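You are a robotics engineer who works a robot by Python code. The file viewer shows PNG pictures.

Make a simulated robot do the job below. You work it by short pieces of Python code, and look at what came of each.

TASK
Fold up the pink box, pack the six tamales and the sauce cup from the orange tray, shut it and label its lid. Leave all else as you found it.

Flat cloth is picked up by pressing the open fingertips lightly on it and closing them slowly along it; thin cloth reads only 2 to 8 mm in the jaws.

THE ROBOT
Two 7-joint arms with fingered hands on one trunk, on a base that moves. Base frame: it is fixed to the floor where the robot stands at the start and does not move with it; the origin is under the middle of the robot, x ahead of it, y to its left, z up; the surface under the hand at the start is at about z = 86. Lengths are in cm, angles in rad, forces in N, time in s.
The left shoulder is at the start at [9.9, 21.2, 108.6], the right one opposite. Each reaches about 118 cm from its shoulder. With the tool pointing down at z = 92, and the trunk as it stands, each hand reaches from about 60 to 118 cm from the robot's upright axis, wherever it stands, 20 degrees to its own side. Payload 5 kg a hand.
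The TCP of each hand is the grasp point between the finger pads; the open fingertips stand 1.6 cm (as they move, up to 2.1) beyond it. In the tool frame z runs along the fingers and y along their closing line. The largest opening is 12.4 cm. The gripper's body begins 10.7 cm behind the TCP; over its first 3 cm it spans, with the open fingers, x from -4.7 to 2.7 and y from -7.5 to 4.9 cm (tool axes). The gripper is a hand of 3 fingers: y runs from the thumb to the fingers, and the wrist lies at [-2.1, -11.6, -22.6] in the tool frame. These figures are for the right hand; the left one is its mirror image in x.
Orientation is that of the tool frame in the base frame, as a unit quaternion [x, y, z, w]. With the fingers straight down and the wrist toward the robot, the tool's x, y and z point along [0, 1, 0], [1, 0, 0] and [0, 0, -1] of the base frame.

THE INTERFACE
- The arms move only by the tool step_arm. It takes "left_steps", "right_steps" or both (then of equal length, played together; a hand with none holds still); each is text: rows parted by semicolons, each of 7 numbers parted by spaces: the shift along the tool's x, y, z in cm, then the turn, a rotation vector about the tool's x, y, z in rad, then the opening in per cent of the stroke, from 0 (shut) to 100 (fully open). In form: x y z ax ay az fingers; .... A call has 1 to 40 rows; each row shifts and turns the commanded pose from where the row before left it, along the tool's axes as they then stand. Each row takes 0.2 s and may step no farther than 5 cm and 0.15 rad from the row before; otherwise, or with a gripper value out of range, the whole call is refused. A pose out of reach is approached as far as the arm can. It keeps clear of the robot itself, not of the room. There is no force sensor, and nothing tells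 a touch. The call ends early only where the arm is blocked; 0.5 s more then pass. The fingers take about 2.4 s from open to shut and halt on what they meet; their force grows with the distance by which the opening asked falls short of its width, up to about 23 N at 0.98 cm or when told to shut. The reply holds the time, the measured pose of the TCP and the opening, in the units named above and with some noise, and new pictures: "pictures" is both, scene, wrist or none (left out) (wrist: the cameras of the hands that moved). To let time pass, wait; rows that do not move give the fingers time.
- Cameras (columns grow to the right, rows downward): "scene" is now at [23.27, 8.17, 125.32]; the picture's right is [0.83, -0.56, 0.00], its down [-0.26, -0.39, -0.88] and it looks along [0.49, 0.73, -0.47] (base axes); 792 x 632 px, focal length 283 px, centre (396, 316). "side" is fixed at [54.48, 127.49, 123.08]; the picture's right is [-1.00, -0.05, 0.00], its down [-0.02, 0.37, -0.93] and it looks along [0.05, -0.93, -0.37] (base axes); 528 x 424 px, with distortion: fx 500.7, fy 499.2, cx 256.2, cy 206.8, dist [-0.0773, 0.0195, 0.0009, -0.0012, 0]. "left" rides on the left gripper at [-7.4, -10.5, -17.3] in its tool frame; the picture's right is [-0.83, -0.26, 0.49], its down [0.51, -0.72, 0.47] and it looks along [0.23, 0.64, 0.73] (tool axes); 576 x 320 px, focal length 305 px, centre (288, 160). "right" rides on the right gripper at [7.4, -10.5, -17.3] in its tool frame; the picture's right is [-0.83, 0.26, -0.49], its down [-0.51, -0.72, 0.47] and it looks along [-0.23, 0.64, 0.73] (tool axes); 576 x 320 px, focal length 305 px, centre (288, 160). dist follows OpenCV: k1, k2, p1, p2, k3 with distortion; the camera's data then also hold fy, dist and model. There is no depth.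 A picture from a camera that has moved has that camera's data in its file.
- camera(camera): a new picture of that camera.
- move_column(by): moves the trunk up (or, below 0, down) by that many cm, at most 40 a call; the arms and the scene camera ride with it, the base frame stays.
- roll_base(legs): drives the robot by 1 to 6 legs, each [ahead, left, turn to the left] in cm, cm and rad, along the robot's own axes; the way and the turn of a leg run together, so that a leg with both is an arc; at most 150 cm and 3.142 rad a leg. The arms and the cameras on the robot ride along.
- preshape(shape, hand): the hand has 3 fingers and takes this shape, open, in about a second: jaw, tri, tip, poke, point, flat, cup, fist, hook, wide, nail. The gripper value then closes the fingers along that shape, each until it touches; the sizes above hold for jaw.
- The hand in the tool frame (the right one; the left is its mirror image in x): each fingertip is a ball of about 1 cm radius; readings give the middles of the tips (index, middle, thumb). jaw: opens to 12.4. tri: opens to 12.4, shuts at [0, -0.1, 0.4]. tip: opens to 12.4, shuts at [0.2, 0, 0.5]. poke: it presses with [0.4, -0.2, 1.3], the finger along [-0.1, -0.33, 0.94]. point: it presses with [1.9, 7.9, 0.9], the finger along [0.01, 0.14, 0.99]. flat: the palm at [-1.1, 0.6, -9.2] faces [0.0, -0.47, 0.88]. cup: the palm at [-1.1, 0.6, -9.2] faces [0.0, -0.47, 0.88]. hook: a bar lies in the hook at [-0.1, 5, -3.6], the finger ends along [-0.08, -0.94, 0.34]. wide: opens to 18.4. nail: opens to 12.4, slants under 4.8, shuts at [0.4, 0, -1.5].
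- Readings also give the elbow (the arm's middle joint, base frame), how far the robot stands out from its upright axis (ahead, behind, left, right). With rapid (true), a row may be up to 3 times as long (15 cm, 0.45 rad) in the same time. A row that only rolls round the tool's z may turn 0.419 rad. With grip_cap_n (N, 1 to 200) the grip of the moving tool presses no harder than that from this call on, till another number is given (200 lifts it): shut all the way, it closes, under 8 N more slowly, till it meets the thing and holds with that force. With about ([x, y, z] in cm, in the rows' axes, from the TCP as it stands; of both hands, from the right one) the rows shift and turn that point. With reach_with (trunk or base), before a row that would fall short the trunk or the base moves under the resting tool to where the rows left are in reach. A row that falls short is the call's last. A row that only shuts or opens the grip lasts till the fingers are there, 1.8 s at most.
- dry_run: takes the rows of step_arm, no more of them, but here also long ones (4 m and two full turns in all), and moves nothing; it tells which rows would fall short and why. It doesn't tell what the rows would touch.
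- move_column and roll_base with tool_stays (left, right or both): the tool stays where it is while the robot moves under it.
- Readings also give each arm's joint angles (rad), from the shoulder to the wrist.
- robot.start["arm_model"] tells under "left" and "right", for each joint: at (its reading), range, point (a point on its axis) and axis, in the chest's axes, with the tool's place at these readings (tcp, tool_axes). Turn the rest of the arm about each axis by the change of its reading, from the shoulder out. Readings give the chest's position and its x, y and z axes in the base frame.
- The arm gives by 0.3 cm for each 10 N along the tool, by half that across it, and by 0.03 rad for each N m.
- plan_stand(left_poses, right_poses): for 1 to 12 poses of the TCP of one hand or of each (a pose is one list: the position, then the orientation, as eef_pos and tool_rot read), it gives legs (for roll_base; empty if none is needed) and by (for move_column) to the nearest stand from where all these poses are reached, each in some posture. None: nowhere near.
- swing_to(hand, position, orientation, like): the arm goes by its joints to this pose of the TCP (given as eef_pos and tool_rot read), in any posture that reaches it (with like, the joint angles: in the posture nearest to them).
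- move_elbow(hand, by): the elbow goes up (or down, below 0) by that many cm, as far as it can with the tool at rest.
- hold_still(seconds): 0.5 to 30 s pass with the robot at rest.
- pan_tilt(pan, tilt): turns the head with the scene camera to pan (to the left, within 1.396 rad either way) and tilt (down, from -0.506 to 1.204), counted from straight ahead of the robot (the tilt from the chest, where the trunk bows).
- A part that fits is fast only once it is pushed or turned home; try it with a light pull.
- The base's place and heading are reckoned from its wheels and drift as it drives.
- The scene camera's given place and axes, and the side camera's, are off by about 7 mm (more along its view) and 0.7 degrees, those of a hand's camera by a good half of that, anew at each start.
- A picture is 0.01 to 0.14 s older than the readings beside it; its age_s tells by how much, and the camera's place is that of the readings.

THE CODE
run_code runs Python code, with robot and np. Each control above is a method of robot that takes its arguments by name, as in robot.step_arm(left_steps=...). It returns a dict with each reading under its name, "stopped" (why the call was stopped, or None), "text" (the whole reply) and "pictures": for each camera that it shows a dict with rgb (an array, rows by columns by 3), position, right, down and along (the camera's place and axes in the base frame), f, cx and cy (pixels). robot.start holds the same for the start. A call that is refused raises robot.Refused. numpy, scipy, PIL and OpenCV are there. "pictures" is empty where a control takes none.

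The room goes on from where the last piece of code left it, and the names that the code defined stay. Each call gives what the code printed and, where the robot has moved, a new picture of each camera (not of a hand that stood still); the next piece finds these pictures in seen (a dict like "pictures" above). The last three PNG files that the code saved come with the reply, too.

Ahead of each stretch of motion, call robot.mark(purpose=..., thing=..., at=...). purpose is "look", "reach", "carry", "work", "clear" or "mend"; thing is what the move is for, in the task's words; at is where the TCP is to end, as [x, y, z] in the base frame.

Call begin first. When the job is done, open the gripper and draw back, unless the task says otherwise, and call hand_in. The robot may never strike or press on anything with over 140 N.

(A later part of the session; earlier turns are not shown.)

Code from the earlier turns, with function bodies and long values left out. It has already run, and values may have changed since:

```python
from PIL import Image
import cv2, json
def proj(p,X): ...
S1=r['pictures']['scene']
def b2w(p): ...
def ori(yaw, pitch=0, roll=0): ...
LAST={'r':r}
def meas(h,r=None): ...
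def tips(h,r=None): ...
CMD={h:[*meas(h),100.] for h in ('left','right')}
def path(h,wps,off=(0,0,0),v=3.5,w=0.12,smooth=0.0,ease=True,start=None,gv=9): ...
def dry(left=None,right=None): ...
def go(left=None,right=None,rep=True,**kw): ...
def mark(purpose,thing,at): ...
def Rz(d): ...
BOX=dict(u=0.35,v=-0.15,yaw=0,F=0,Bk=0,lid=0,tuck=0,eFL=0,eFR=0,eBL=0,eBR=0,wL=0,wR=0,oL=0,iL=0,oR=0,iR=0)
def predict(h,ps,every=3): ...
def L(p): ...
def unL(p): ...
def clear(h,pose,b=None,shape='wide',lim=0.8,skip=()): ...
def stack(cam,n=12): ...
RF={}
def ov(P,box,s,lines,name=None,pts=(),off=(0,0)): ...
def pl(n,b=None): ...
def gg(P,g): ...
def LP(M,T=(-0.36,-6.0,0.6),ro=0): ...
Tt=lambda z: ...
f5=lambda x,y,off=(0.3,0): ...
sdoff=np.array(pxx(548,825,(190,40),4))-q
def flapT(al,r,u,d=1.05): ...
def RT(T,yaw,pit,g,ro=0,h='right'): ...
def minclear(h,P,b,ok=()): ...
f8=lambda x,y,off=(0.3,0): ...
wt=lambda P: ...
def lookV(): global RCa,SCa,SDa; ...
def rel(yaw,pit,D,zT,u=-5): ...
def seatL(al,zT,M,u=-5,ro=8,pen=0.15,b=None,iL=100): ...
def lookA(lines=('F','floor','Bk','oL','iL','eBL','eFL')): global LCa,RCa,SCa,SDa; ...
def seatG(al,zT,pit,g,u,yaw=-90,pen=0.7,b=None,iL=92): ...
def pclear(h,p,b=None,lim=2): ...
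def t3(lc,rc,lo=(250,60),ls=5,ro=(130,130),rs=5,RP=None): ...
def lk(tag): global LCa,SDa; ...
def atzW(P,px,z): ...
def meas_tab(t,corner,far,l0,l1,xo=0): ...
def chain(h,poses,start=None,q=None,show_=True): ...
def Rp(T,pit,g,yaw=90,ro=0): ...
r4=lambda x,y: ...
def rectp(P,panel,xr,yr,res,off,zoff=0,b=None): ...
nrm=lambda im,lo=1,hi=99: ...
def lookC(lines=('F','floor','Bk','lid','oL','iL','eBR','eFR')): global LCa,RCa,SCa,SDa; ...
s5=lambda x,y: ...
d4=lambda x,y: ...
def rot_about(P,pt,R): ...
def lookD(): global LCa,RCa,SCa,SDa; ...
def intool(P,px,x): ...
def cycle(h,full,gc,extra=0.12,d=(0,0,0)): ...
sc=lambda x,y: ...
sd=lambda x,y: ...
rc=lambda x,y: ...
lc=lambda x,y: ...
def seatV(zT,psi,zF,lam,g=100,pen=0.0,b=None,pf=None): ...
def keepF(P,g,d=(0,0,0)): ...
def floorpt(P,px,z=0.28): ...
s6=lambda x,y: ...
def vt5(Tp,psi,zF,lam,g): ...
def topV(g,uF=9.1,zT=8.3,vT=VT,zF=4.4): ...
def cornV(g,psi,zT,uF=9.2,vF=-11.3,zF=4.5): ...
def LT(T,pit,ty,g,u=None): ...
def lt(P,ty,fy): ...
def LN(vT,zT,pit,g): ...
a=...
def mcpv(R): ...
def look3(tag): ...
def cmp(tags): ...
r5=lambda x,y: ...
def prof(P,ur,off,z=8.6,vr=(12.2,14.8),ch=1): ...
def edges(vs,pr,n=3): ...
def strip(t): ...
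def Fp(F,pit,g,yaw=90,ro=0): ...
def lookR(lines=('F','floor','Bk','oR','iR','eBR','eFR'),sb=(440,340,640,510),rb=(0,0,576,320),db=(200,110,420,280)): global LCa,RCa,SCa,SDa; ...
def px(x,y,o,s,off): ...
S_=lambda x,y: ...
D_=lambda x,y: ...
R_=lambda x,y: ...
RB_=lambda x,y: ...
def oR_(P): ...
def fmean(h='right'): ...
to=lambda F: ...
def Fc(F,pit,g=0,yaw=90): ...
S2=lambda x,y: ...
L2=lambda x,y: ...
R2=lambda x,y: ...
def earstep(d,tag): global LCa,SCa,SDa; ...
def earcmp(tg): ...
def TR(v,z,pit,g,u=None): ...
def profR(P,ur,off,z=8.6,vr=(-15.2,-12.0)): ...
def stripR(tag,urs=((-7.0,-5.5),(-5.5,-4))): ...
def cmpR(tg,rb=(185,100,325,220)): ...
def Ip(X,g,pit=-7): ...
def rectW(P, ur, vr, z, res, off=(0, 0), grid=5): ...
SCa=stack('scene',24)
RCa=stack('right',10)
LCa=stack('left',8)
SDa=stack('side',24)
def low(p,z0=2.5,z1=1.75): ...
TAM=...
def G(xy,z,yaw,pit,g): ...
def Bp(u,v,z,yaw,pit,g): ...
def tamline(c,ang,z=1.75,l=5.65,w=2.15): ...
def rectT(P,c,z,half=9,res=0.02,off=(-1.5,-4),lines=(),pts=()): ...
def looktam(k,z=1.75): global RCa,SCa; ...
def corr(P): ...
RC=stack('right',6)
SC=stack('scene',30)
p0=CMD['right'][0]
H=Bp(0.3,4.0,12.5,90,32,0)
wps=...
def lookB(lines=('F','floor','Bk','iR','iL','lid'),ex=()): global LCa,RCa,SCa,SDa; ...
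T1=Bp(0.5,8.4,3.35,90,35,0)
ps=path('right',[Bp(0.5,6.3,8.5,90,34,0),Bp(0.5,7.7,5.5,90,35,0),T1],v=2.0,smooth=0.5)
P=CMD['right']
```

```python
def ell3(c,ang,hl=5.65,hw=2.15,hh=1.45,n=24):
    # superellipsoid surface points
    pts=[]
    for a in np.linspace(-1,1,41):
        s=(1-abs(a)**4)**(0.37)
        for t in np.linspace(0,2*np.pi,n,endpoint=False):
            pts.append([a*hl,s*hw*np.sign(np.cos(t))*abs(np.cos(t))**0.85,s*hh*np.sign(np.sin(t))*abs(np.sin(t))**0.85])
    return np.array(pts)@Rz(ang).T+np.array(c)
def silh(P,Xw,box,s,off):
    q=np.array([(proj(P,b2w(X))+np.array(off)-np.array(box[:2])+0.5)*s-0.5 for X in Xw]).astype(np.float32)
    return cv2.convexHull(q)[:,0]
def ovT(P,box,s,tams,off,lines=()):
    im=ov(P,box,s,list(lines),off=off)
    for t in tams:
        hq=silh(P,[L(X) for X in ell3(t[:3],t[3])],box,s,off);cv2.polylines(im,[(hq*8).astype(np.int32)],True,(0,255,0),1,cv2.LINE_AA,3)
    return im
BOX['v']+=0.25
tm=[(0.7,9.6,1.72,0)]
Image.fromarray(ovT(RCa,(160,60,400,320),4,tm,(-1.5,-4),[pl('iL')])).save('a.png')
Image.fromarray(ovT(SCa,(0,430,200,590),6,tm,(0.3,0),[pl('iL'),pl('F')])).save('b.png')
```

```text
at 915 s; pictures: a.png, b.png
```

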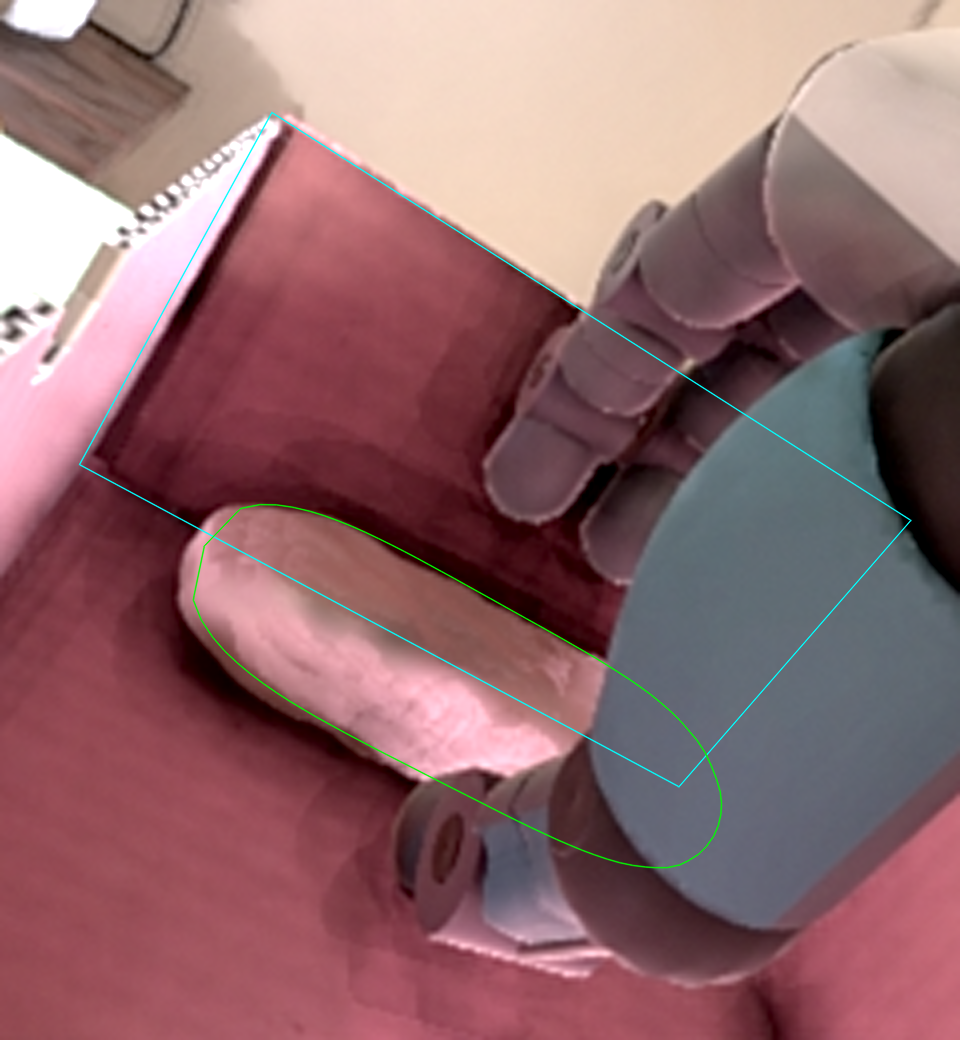

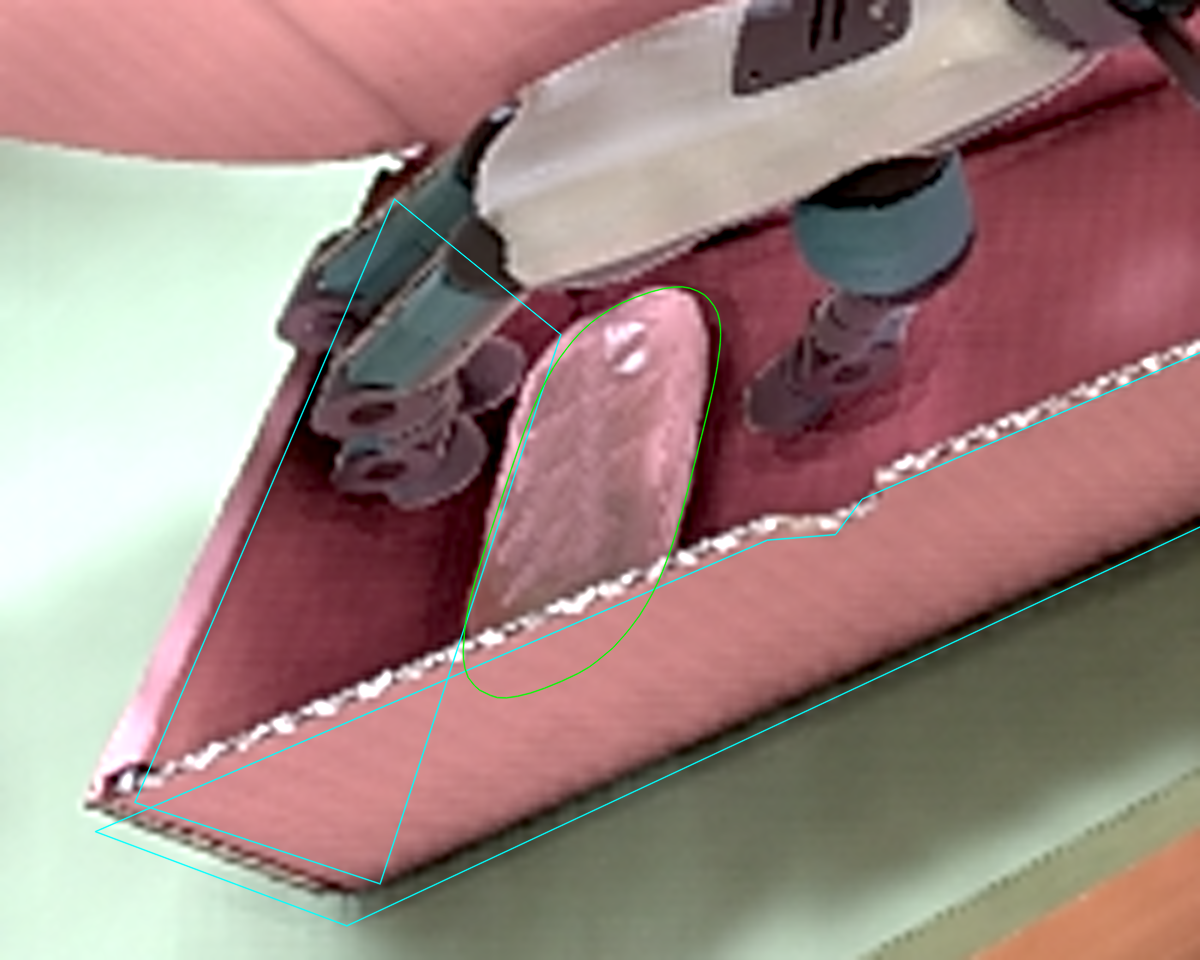

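```python
BOX['u']+=0.25
IN={'T3':(0.15,9.3,1.72,0)}
for v,z,pt in [(3.6,3.5,35),(3.9,3.2,28),(-0.8,3.5,35),(-0.4,3.2,28),(-5.2,3.5,35),(-4.8,3.2,28),(-4.6,3.0,20),(-8.0,3.4,-30),(-8.0,3.2,-25),(-7.9,3.6,-35),(-3.8,3.3,-28)]:
    P=Bp(0.3,v,z,90,pt,42);c=clear('right',P,BOX,shape='jaw',lim=1.3)
    print(v,z,pt,{k:x for k,x in c.items() if 'table' not in k},chain('right',[Bp(0.3,v,12,90,pt,42),P])[-1])
```

```text
3.6 3.5 35 {'th1-floor': 0.88, 'th2-floor': -0.23} (np.float64(0.79), np.float64(0.0), [1.47, 0.39, -1.48, 1.58, -1.05, 0.41, 2.09], [[-3.0, -37.0, 17.0], [-17.0, -63.0, 21.0], [3.0, -24.0, 15.0]])
3.9 3.2 28 {'th1-floor': 1.15, 'th2-floor': -0.17} (np.float64(0.62), np.float64(0.0), [1.62, 0.36, -1.64, 1.58, -1.13, 0.37, 2.28], [[-2.0, -35.0, 20.0], [-14.0, -62.0, 27.0], [3.0, -22.0, 18.0]])
-0.8 3.5 35 {'th1-floor': 0.88, 'th2-floor': -0.23} (np.float64(0.82), np.float64(0.0), [1.45, 0.47, -1.45, 1.63, -1.03, 0.45, 2.05], [[-3.0, -41.0, 17.0], [-18.0, -67.0, 21.0], [3.0, -28.0, 15.0]])
-0.4 3.2 28 {'th1-floor': 1.15, 'th2-floor': -0.17} (np.float64(0.66), np.float64(0.0), [1.6, 0.44, -1.61, 1.64, -1.11, 0.41, 2.23], [[-2.0, -39.0, 20.0], [-15.0, -66.0, 26.0], [3.0, -26.0, 18.0]])
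-5.2 3.5 35 {'th0-eBR': -1.24, 'th0-eFR': -0.67, 'th0-oR': -1.67, 'th0-sR': -1.67, 'th0-iR': -1.7, 'th1-floor': 0.88, 'th1-eBR': -0.13, 'th1-eFR': 0.21, 'th1-oR': 0.1, 'th1-iR': -0.75, 'th2-floor': -0.23} (np.float64(0.78), np.float64(0.0), [1.42, 0.55, -1.41, 1.67, -0.99, 0.49, 2.0], [[-4.0, -45.0, 17.0], [-20.0, -70.0, 21.0], [2.0, -33.0, 15.0]])
-4.8 3.2 28 {'th0-eBR': -0.43, 'th0-eFR': -0.13, 'th0-oR': -0.56, 'th0-sR': -1.25, 'th0-iR': -1.38, 'th1-floor': 1.15, 'th1-eBR': 0.44, 'th1-eFR': 0.67, 'th1-oR': 0.69, 'th1-iR': -0.16, 'th2-floor': -0.17} (np.float64(0.71), np.float64(0.0), [1.57, 0.53, -1.57, 1.68, -1.08, 0.45, 2.18], [[-3.0, -44.0, 20.0], [-17.0, -70.0, 26.0], [2.0, -31.0, 18.0]])
-4.6 3.0 20 {'th0-eBR': 0.39, 'th0-eFR': 0.59, 'th0-oR': 0.52, 'th0-sR': -0.2, 'th0-iR': -0.31, 'th1-eBR': 0.96, 'th1-eFR': 1.15, 'th1-oR': 1.23, 'th1-iR': 0.38, 'th2-floor': 0.07} (np.float64(0.53), np.float64(0.0), [1.74, 0.48, -1.74, 1.69, -1.18, 0.43, 2.39], [[-2.0, -41.0, 24.0], [-14.0, -68.0, 32.0], [3.0, -28.0, 20.0]])
-8.0 3.4 -30 {'f0-floor': -0.11, 'f1-floor': -0.11, 'th1-eBR': 1.22, 'th1-sR': 1.03, 'th1-iR': 0.61, 'th2-eBR': 0.96, 'th2-eFR': 1.17, 'th2-oR': 1.22, 'th2-iR': 0.37} (np.float64(0.1), np.float64(0.0), [2.18, 0.05, -2.15, 1.53, -1.26, 0.91, 2.9], [[0.0, -24.0, 36.0], [-10.0, -48.0, 51.0], [3.0, -12.0, 29.0]])
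-8.0 3.2 -25 {'f0-floor': -0.06, 'f1-floor': -0.06, 'th0-sR': 0.96, 'th0-iR': 0.91, 'th1-eBR': 0.9, 'th1-eFR': 1.09, 'th1-oR': 1.16, 'th1-sR': 0.76, 'th1-iR': 0.31, 'th2-eBR': 0.85, 'th2-eFR': 1.06, 'th2-oR': 1.1, 'th2-iR': 0.25} (np.float64(0.11), np.float64(0.0), [2.17, 0.11, -2.13, 1.56, -1.28, 0.84, 2.89], [[0.0, -26.0, 36.0], [-10.0, -51.0, 50.0], [3.0, -14.0, 29.0]])
-7.9 3.6 -35 {'f0-floor': -0.15, 'f1-floor': -0.15, 'th1-iR': 1.04, 'th2-eBR': 1.2, 'th2-iR': 0.61} (np.float64(0.09), np.float64(0.0), [2.19, -0.0, -2.17, 1.48, -1.24, 0.98, 2.91], [[0.0, -21.0, 36.0], [-10.0, -46.0, 51.0], [3.0, -10.0, 29.0]])
-3.8 3.3 -28 {'f0-floor': -0.11, 'f1-floor': -0.11} (np.float64(0.1), np.float64(0.0), [2.16, -0.0, -2.13, 1.46, -1.24, 0.9, 2.9], [[0.0, -20.0, 36.0], [-10.0, -45.0, 50.0], [3.0, -9.0, 29.0]])
at 915 s; pictures: none, as the robot has not moved
```

```python
del TAM['T3']
c,a=TAM['T4'];c=np.array(c)+[0.3,0.3]
TAM['T4']=(tuple(c),a)
HV=G(c+Rz(a)[:2,0]*(-0.3),7.5,a+90,0,46)
wps=[Bp(0.3,6.6,7,90,35,42),Bp(0.1,3,13,90,32,42),Bp(-0.2,-10,15.5,90,22,44),G((0,-40),15.5,98,10,46),G((2.5,-74),13,a+85,1,46),HV]
ps=path('right',wps,v=4.5,smooth=1.0)
print(len(ps),[minclear('right',P,BOX) for P in ps[:10]]);predict('right',ps,4);dry(right=ps)
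```

```text
Traceback (most recent call last):
  File "code547", line 1, in <module>
    del TAM['T3']
        ~~~^^^^^^
KeyError: 'T3'
at 915 s; pictures: none, as the robot has not moved
```

```python
print(TAM)
c,a=TAM['T4'];c=np.array(c)+[0.3,0.3]
HV=G(c+Rz(a)[:2,0]*(-0.3),7.5,a+90,0,46)
wps=[Bp(0.3,6.6,7,90,35,42),Bp(0.1,3,13,90,32,42),Bp(-0.2,-10,15.5,90,22,44),G((0,-40),15.5,98,10,46),G((2.5,-74),13,a+85,1,46),HV]
ps=path('right',wps,v=4.5,smooth=1.0)
print(len(ps),[minclear('right',P,BOX) for P in ps[:10]]);predict('right',ps,4);dry(right=ps)
```

```text
{3: (array([  2.45, -73.8 ]), 5), 4: (array([  3.5 , -83.37]), 33), 5: (array([  1.68, -96.44]), -4), 6: (array([ 14.75, -83.98]), -76), 1: (array([ -8.65, -77.8 ]), -91), 2: (array([ -8.55, -92.49]), -86)}
Traceback (most recent call last):
  File "code548", line 2, in <module>
    c,a=TAM['T4'];c=np.array(c)+[0.3,0.3]
        ~~~^^^^^^
KeyError: 'T4'
at 915 s; pictures: none, as the robot has not moved
```

```python
del TAM[3]
c,a=TAM[4];c=np.array(c)+[0.3,0.3];TAM[4]=(c,a)
HV=G(c+Rz(a)[:2,0]*(-0.3),7.5,a+90,0,46)
wps=[Bp(0.3,6.6,7,90,35,42),Bp(0.1,3,13,90,32,42),Bp(-0.2,-10,15.5,90,22,44),G((0,-40),15.5,98,10,46),G((2.5,-74),13,a+85,1,46),HV]
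ps=path('right',wps,v=4.5,smooth=1.0)
print(len(ps),[minclear('right',P,BOX) for P in ps[:10]]);predict('right',ps,4);dry(right=ps)
```

```text
23 [(1.13, 'f0-iL'), (2.14, 'wrist-wR'), (2.49, 'wrist-wR'), (3.1, 'wrist-lid'), (3.83, 'palm-tuck'), (3.66, 'th2-sR'), (4, None), (4, None), (4, None), (4, None)]
0 [1.1 2.3 5.1] [ 1.52  0.32 -1.51  1.55 -1.07  0.38  2.16] e 0.00 m 0.72 bulb,elb,wr [ -2. -33.  18.] [-15. -60.  23.] [  3. -20.  17.]
4 [ 0.5 -9.4 14.3] [ 1.8   0.54 -1.63  1.79 -1.11  0.45  2.42] e 0.00 m 0.58 bulb,elb,wr [ -2. -43.  31.] [-15. -70.  35.] [  2. -30.  29.]
8 [  0.1 -27.   15.5] [ 1.85  0.81 -1.6   1.86 -1.01  0.76  2.24] e 0.00 m 0.65 bulb,elb,wr [ -4. -56.  35.] [-22. -81.  38.] [  3. -44.  34.]
12 [  0.4 -44.7  15.1] [ 1.86  1.01 -1.58  1.78 -0.91  1.1   1.94] e 0.00 m 0.73 bulb,elb,wr [ -5. -69.  37.] [-29. -87.  39.] [  5. -59.  36.]
16 [  1.6 -62.4  13.8] [ 1.87  1.11 -1.57  1.56 -0.9   1.44  1.56] e 0.00 m 0.57 bulb,elb,wr [ -4. -80.  37.] [-33. -90.  40.] [  8. -74.  36.]
20 [  3.1 -79.2   9.8] [ 1.84  1.11 -1.61  1.23 -0.98  1.69  1.14] e 0.00 m 0.32 bulb,elb,wr [ -3. -90.  34.] [-33. -90.  39.] [ 11. -88.  32.]
22 [  3.6 -83.2   7.5] [ 1.82  1.08 -1.62  1.1  -1.01  1.73  1.01] e 0.00 m 0.28 bulb,elb,wr [ -2. -92.  33.] [-32. -89.  38.] [ 12. -92.  30.]
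right 23 every row is in reach
right fingertips at the last pose, as now bent (base frame): [[76.3, -28.1, 93.0], [77.9, -26.3, 93.1], [82.6, -32.0, 93.2]]
at 915 s; pictures: scene, side
```

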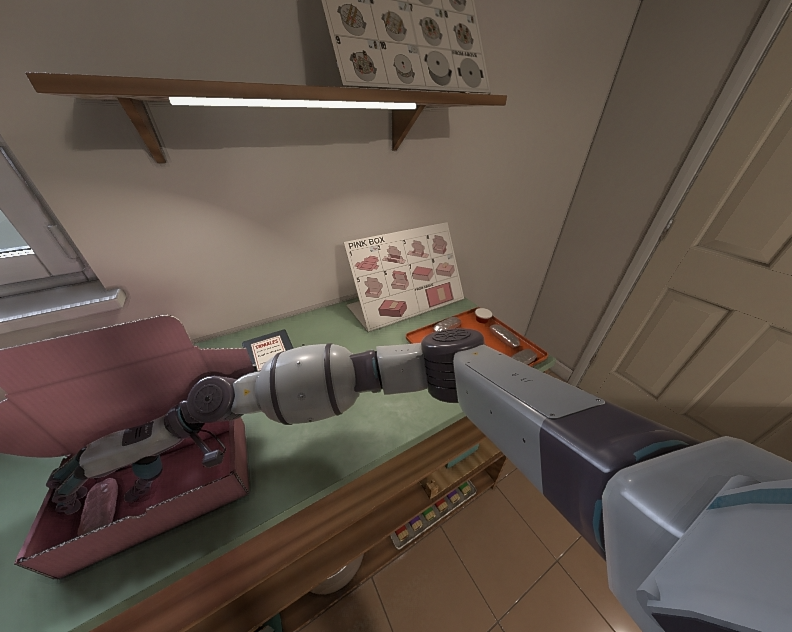

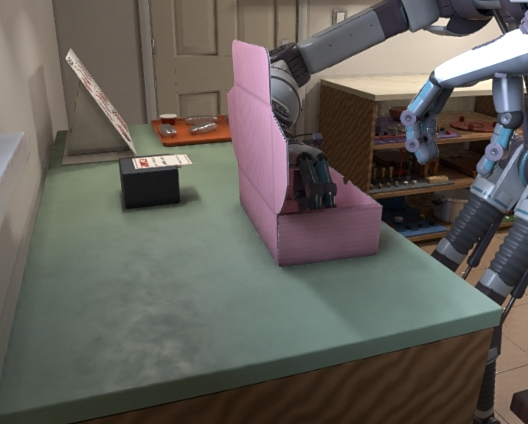

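```python
mark('reach','tamale',G(c,2.2,0,0,0)[0])
go(right=ps);looktam(4)
```

```text
right tcp [  3.49 -83.07   7.52] err [-0.06  0.16  0.02] rot err [ 0.43  0.28 -0.05] w 5.66 elbow [-32. -89.  39.] q [ 1.81  1.08 -1.6   1.1  -1.01  1.74  1.01]
   tips [[0.71, -80.42, 6.96], [2.7, -79.12, 6.98], [5.58, -86.35, 7.03]]
[[0.89, 3.73, 0.59], [-1.49, 3.74, 0.57], [0.03, -3.89, 0.46]] 5.66 919.7
at 920 s; pictures: scene, right, side, a.png, b.png
```

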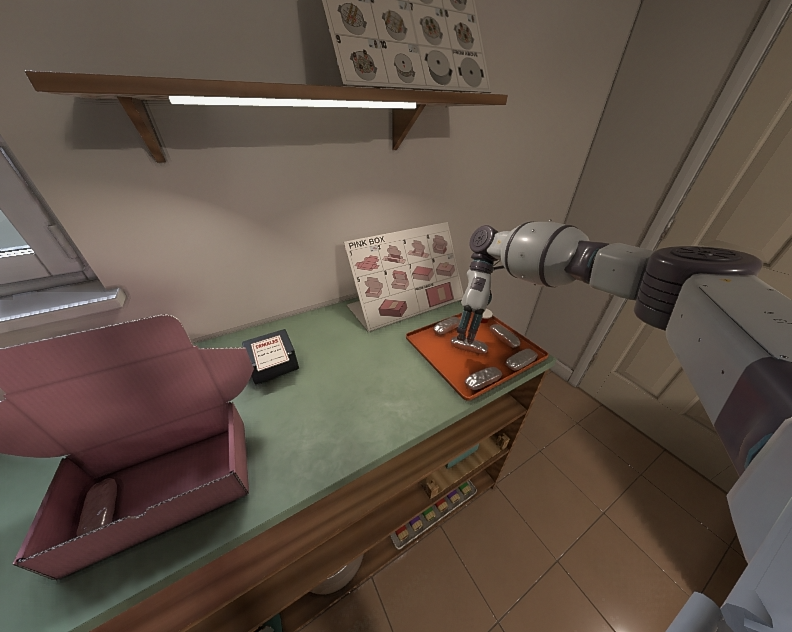

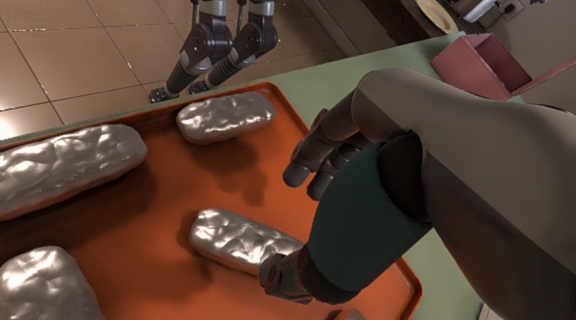

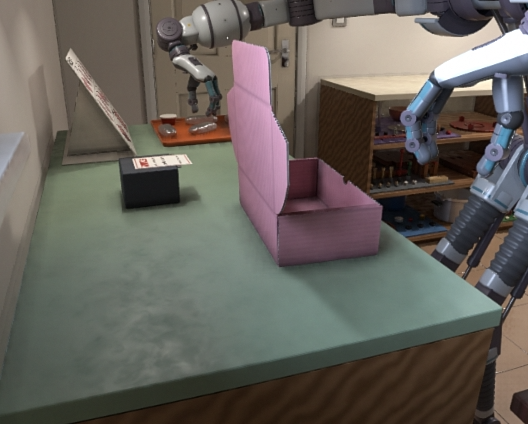

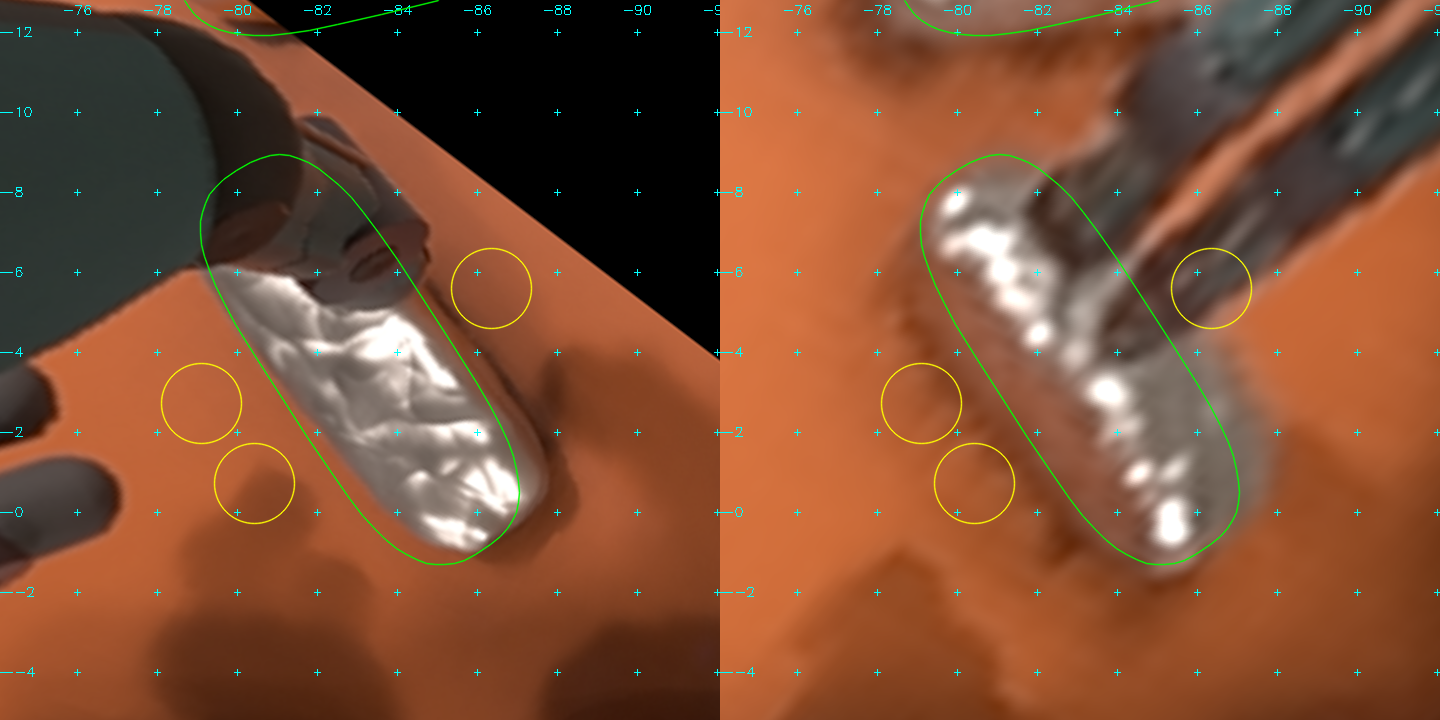

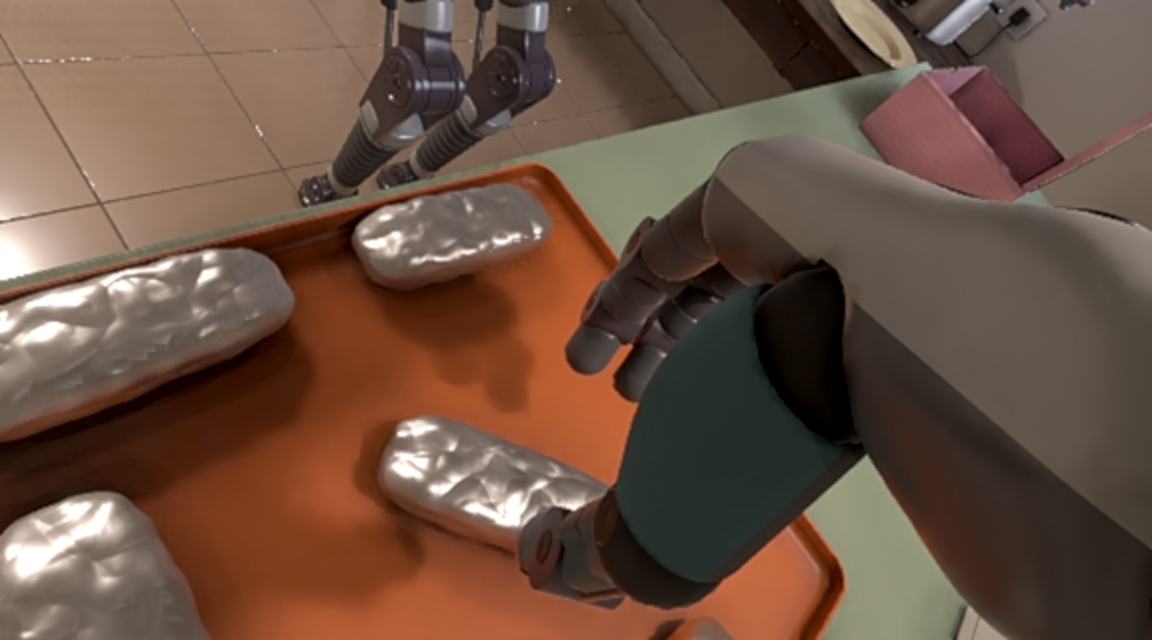

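```python
def pick(c,a,pit=0,z=2.2,g=46):
    xy=np.array(c)-0.3*Rz(a)[:2,0]+0.1*Rz(a)[:2,1]
    P=corr(G(xy,z,a+90,pit,g));Pm=[P[0]+[0,0,2.8],P[1],g]
    go(right=path('right',[Pm,P],v=2.0),rep=False)
    go(right=[gg(P,0)]);print(LAST['r']['right_fingertips'])
pick((4.05,-83.35),35)
```

```text
right tcp [  3.97 -83.7    2.22] err [ 0.16 -0.1   0.04] rot err [-0.23 -0.03  0.1 ] w 3.74 elbow [-30. -88.  36.] q [ 1.74  1.03 -1.6   1.03 -1.04  1.7   0.92]
   tips [[1.78, -81.97, 1.7], [3.59, -80.41, 1.72], [5.71, -86.06, 1.89]]
[[0.8, 2.68, 0.51], [-1.58, 2.91, 0.49], [-0.06, -2.93, 0.34]]
at 923 s; pictures: scene, right, side
```

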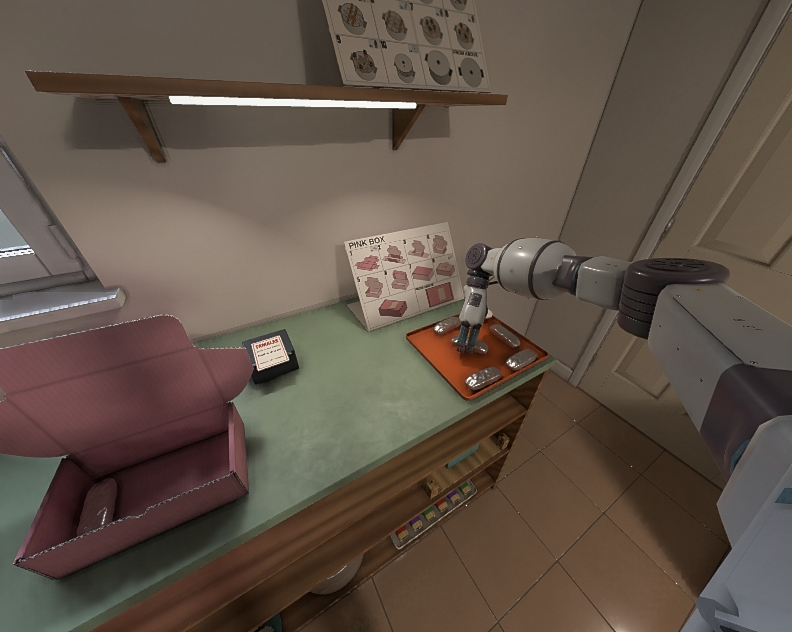

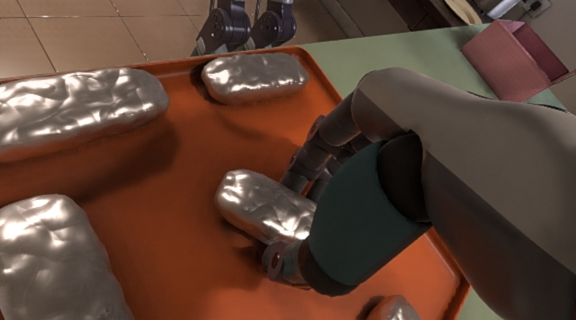

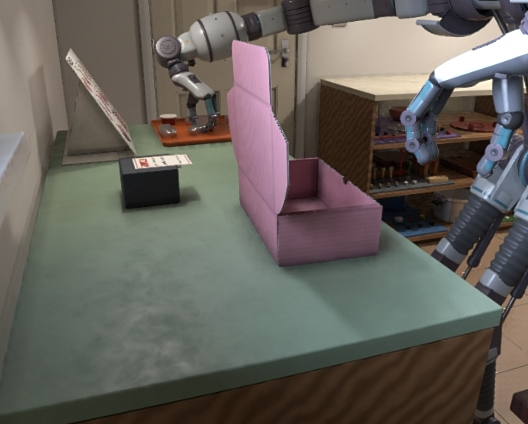

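```python
del TAM[4]
p0,R0,_=CMD['right']
T=Bp(0.1,4.0,3.25,90,33,0)
wps=[[p0+[0,0.5,6],R0,0],G((2.5,-70),13.5,112,2,0),G((0,-40),15,96,12,0),Bp(-0.1,-11,15,90,24,0),Bp(0.0,-0.5,13.2,90,31,0),Bp(0.1,2.8,8.5,90,33,0)]
ps=path('right',wps,v=4.3,smooth=1.1,ease=True)
ps=ps[:-1]+path('right',[wps[-1],T],start=ps[-2],v=1.8,ease=False)
print(len(ps),min(minclear('right',[P[0],P[1],30],BOX,ok=('th2-f','th2-t','th1-f','th1-t')) for P in ps[-14:]))
mark('carry','tamale',T[0]);go(right=ps)
def release(sgn=1,g=42,up=0.4):
    P=CMD['right'];go(right=[[P[0]+[0,0,0.25*up],P[1],g-8],[P[0]+[0,0,0.6*up],P[1],g-4],[P[0]+[0,0,up],P[1],g],[P[0]+[0,0,up],P[1],g]])
print([unL(t).round(2) for t in tips('right')],LAST['r']['right_gripper_width'])
if LAST['r']['right_gripper_width']>3: release()
def lookT(tm,rb=(120,60,440,320),sb=(0,400,260,590)):
    global SCa,RCa
    SCa=stack('scene',10);RCa=stack('right',8)
    Image.fromarray(ovT(RCa,rb,3.5,tm,(-1.5,-4),[pl('iL'),pl('iR')])).save('a.png')
    Image.fromarray(ovT(SCa,sb,4.6,tm,(0.3,-1.5),[pl('iL'),pl('F'),pl('iR')])).save('b.png')
IN['T4']=(0.15,4.95,1.72,0);lookT(IN.values())
```

```text
27 (1.68, 'cam-sR')
right tcp [ 0.5  -1.13  3.44] err [-0.39 -0.05  0.19] rot err [0.18 0.08 0.02] w 3.56 elbow [-16. -63.  23.] q [ 1.54  0.38 -1.56  1.59 -1.04  0.37  2.13]
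   tips [[-0.23, 1.41, 4.48], [2.08, 1.53, 4.57], [0.45, -3.39, 1.64]]
[array([-1.09,  6.46,  4.48]), array([1.22, 6.64, 4.57]), array([-0.28,  1.68,  1.64])] 3.56
right tcp [ 0.54 -0.93  3.88] err [-0.36  0.15  0.23] rot err [ 0.3   0.13 -0.2 ] w 5.19 elbow [-15. -63.  24.] q [ 1.54  0.38 -1.56  1.59 -1.04  0.37  2.14]
   tips [[-0.12, 2.38, 5.39], [2.13, 2.21, 5.4], [0.5, -3.9, 1.61]]
at 930 s; pictures: scene, right, side, a.png, b.png
```

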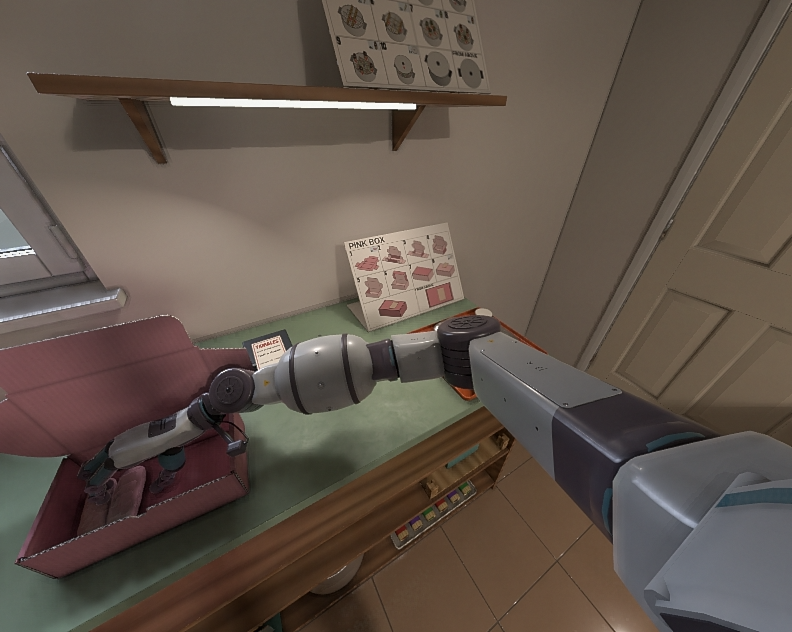

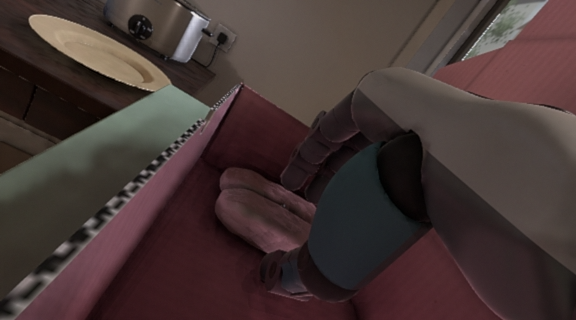

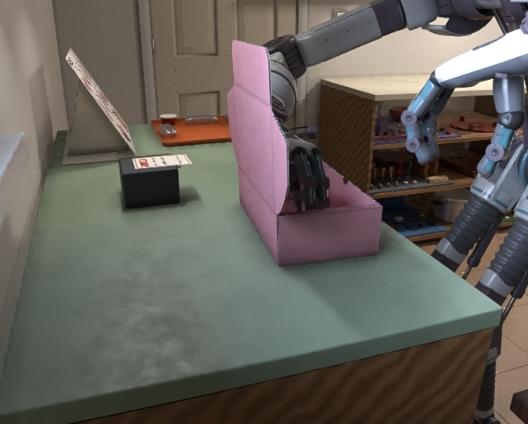

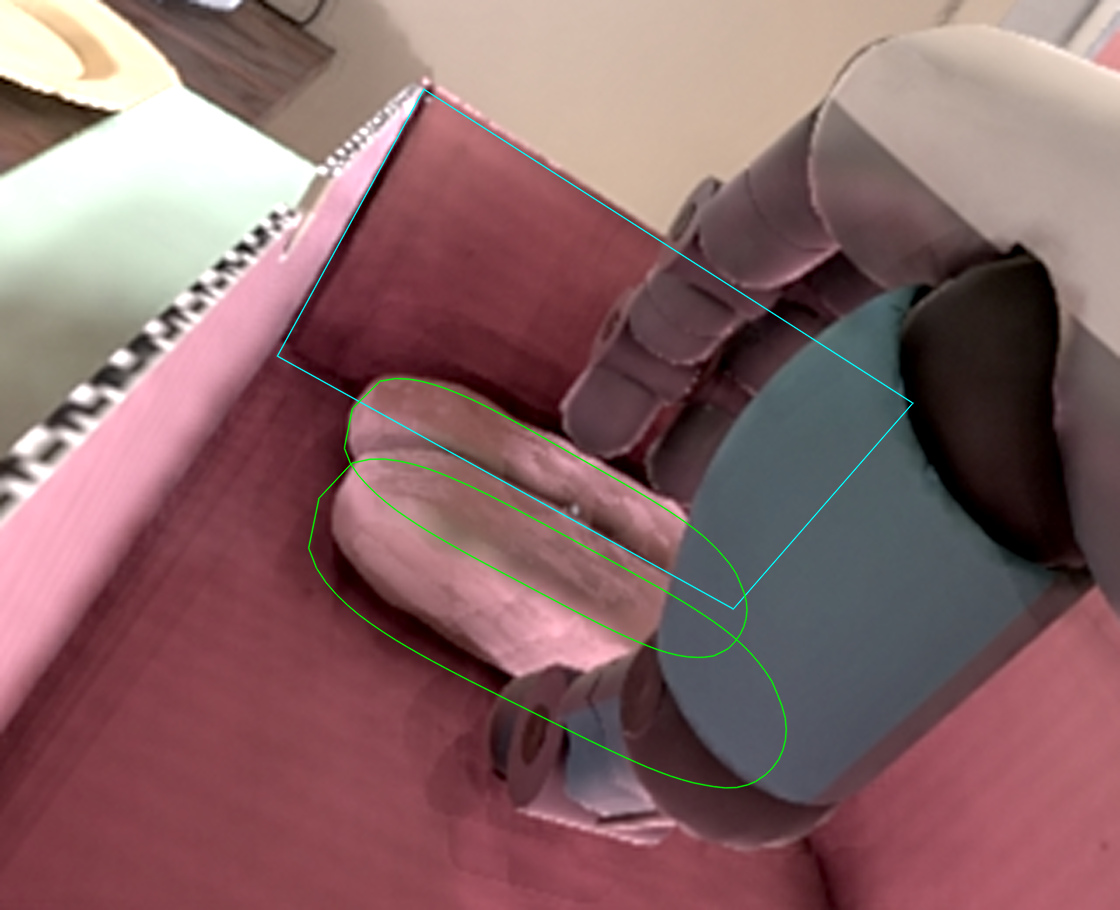

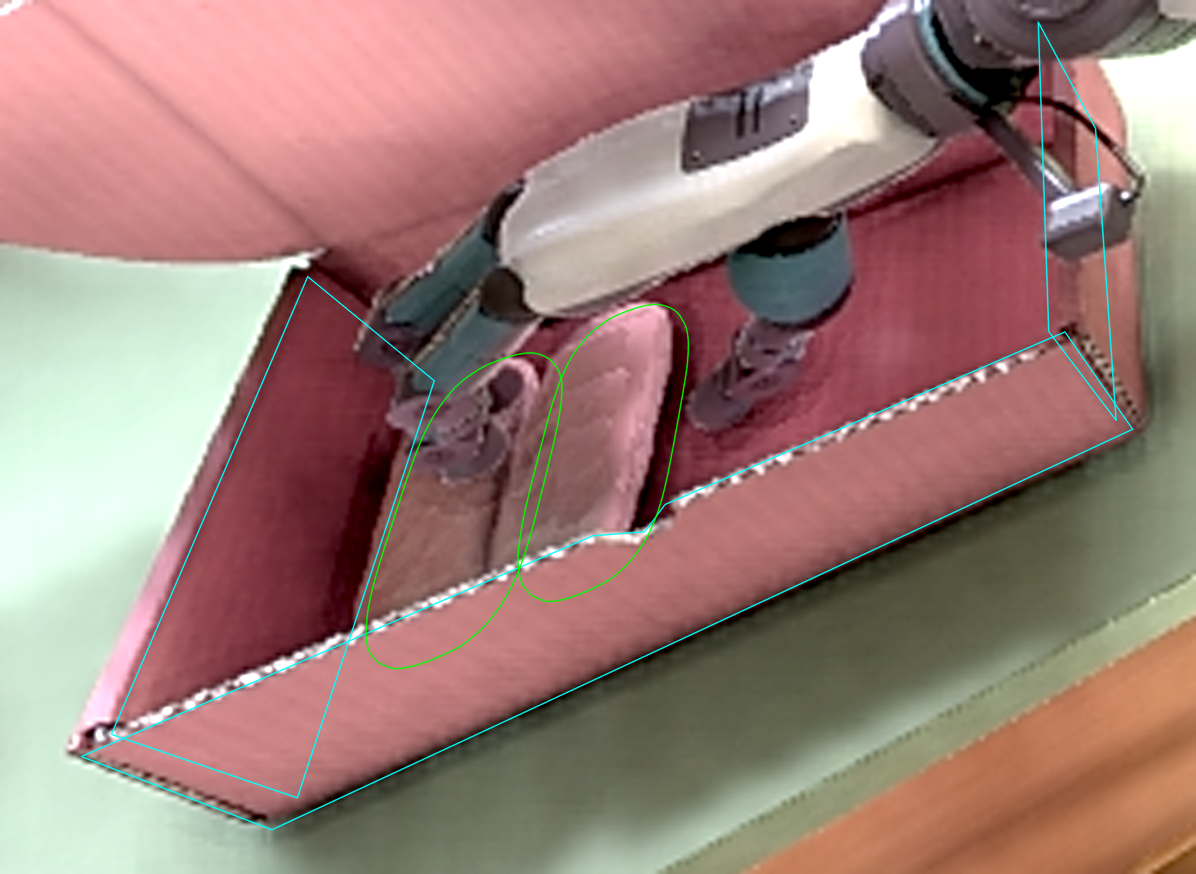

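```python
IN['T3']=(0.15,9.4,1.72,0);IN['T4']=(0.3,5.4,1.72,0)
print([k for k in RF if 'tray' in k or 'T' in k])
P=RF['tray1'] if 'rgb' in RF['tray1'] else None
print(type(RF['tray1']))
ln=[tamline(*TAM[j]) for j in TAM]
Image.fromarray(np.hstack([rectT(S1,(0,-93),1.4,half=12,res=0.03,off=(0.3,0),lines=ln),rectT(S1,(-4,-80),1.4,half=12,res=0.03,off=(0.3,0),lines=ln)])).save('a.png')
```

```text
['tray0', 'tray1', 'hT3']
<class 'dict'>
at 930 s; pictures: a.png
```

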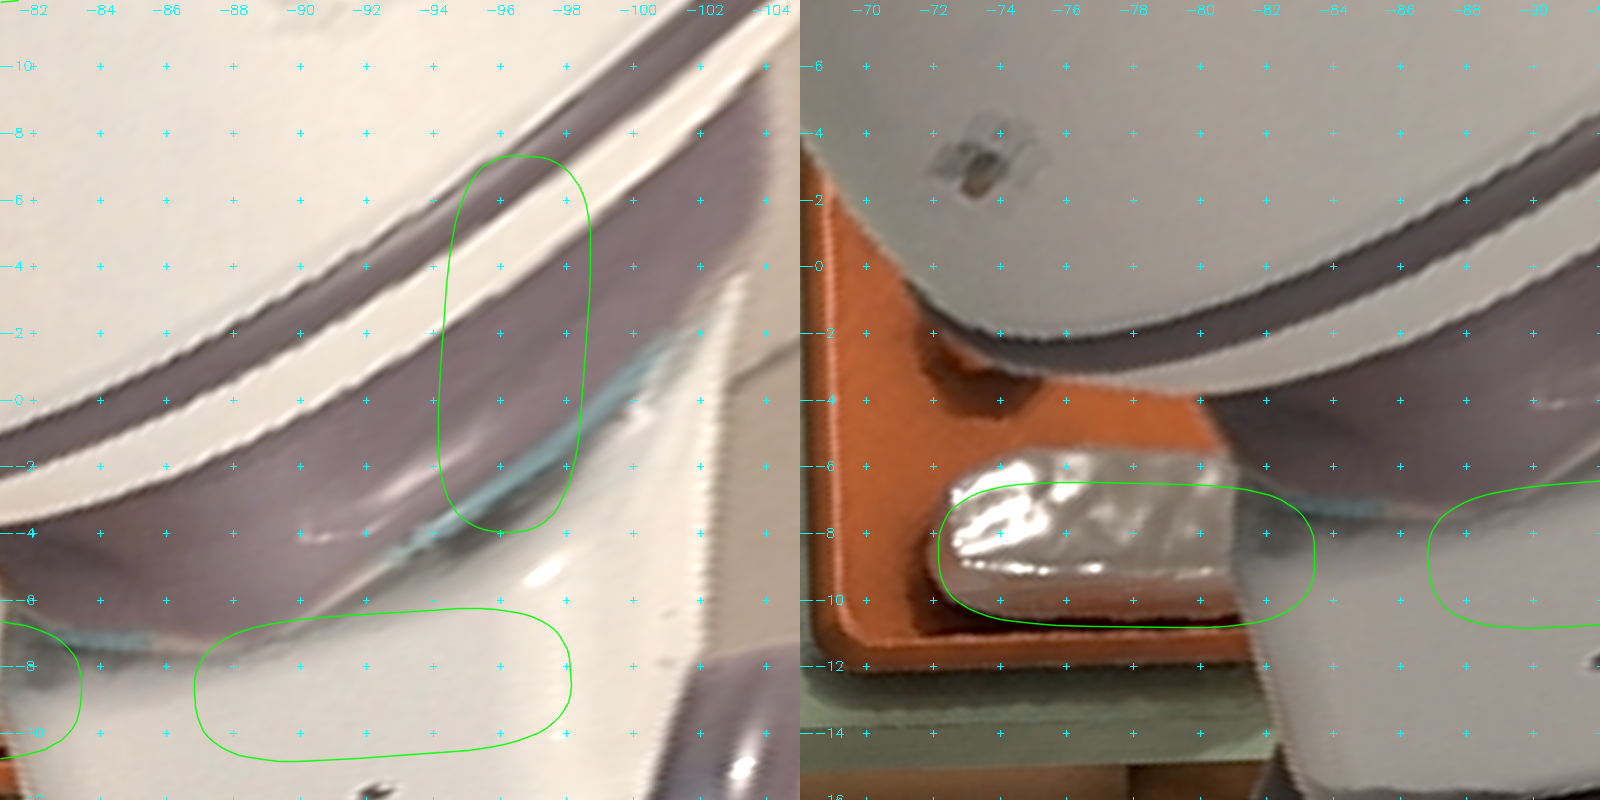

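```python
Image.fromarray(np.hstack([rectT(SC,(2,-93),1.4,half=12,res=0.03,off=(0.3,0),lines=ln),rectT(SC,(-4,-84),1.4,half=14,res=0.035,off=(0.3,0),lines=ln)])).save('a.png')
Image.fromarray(np.hstack([rectT(RF['hT3'],(-6,-78),1.4,half=10,res=0.025,lines=ln),rectT(RC,(-6,-78),1.4,half=10,res=0.025,lines=ln)])).save('b.png')
```

```text
at 930 s; pictures: a.png, b.png
```

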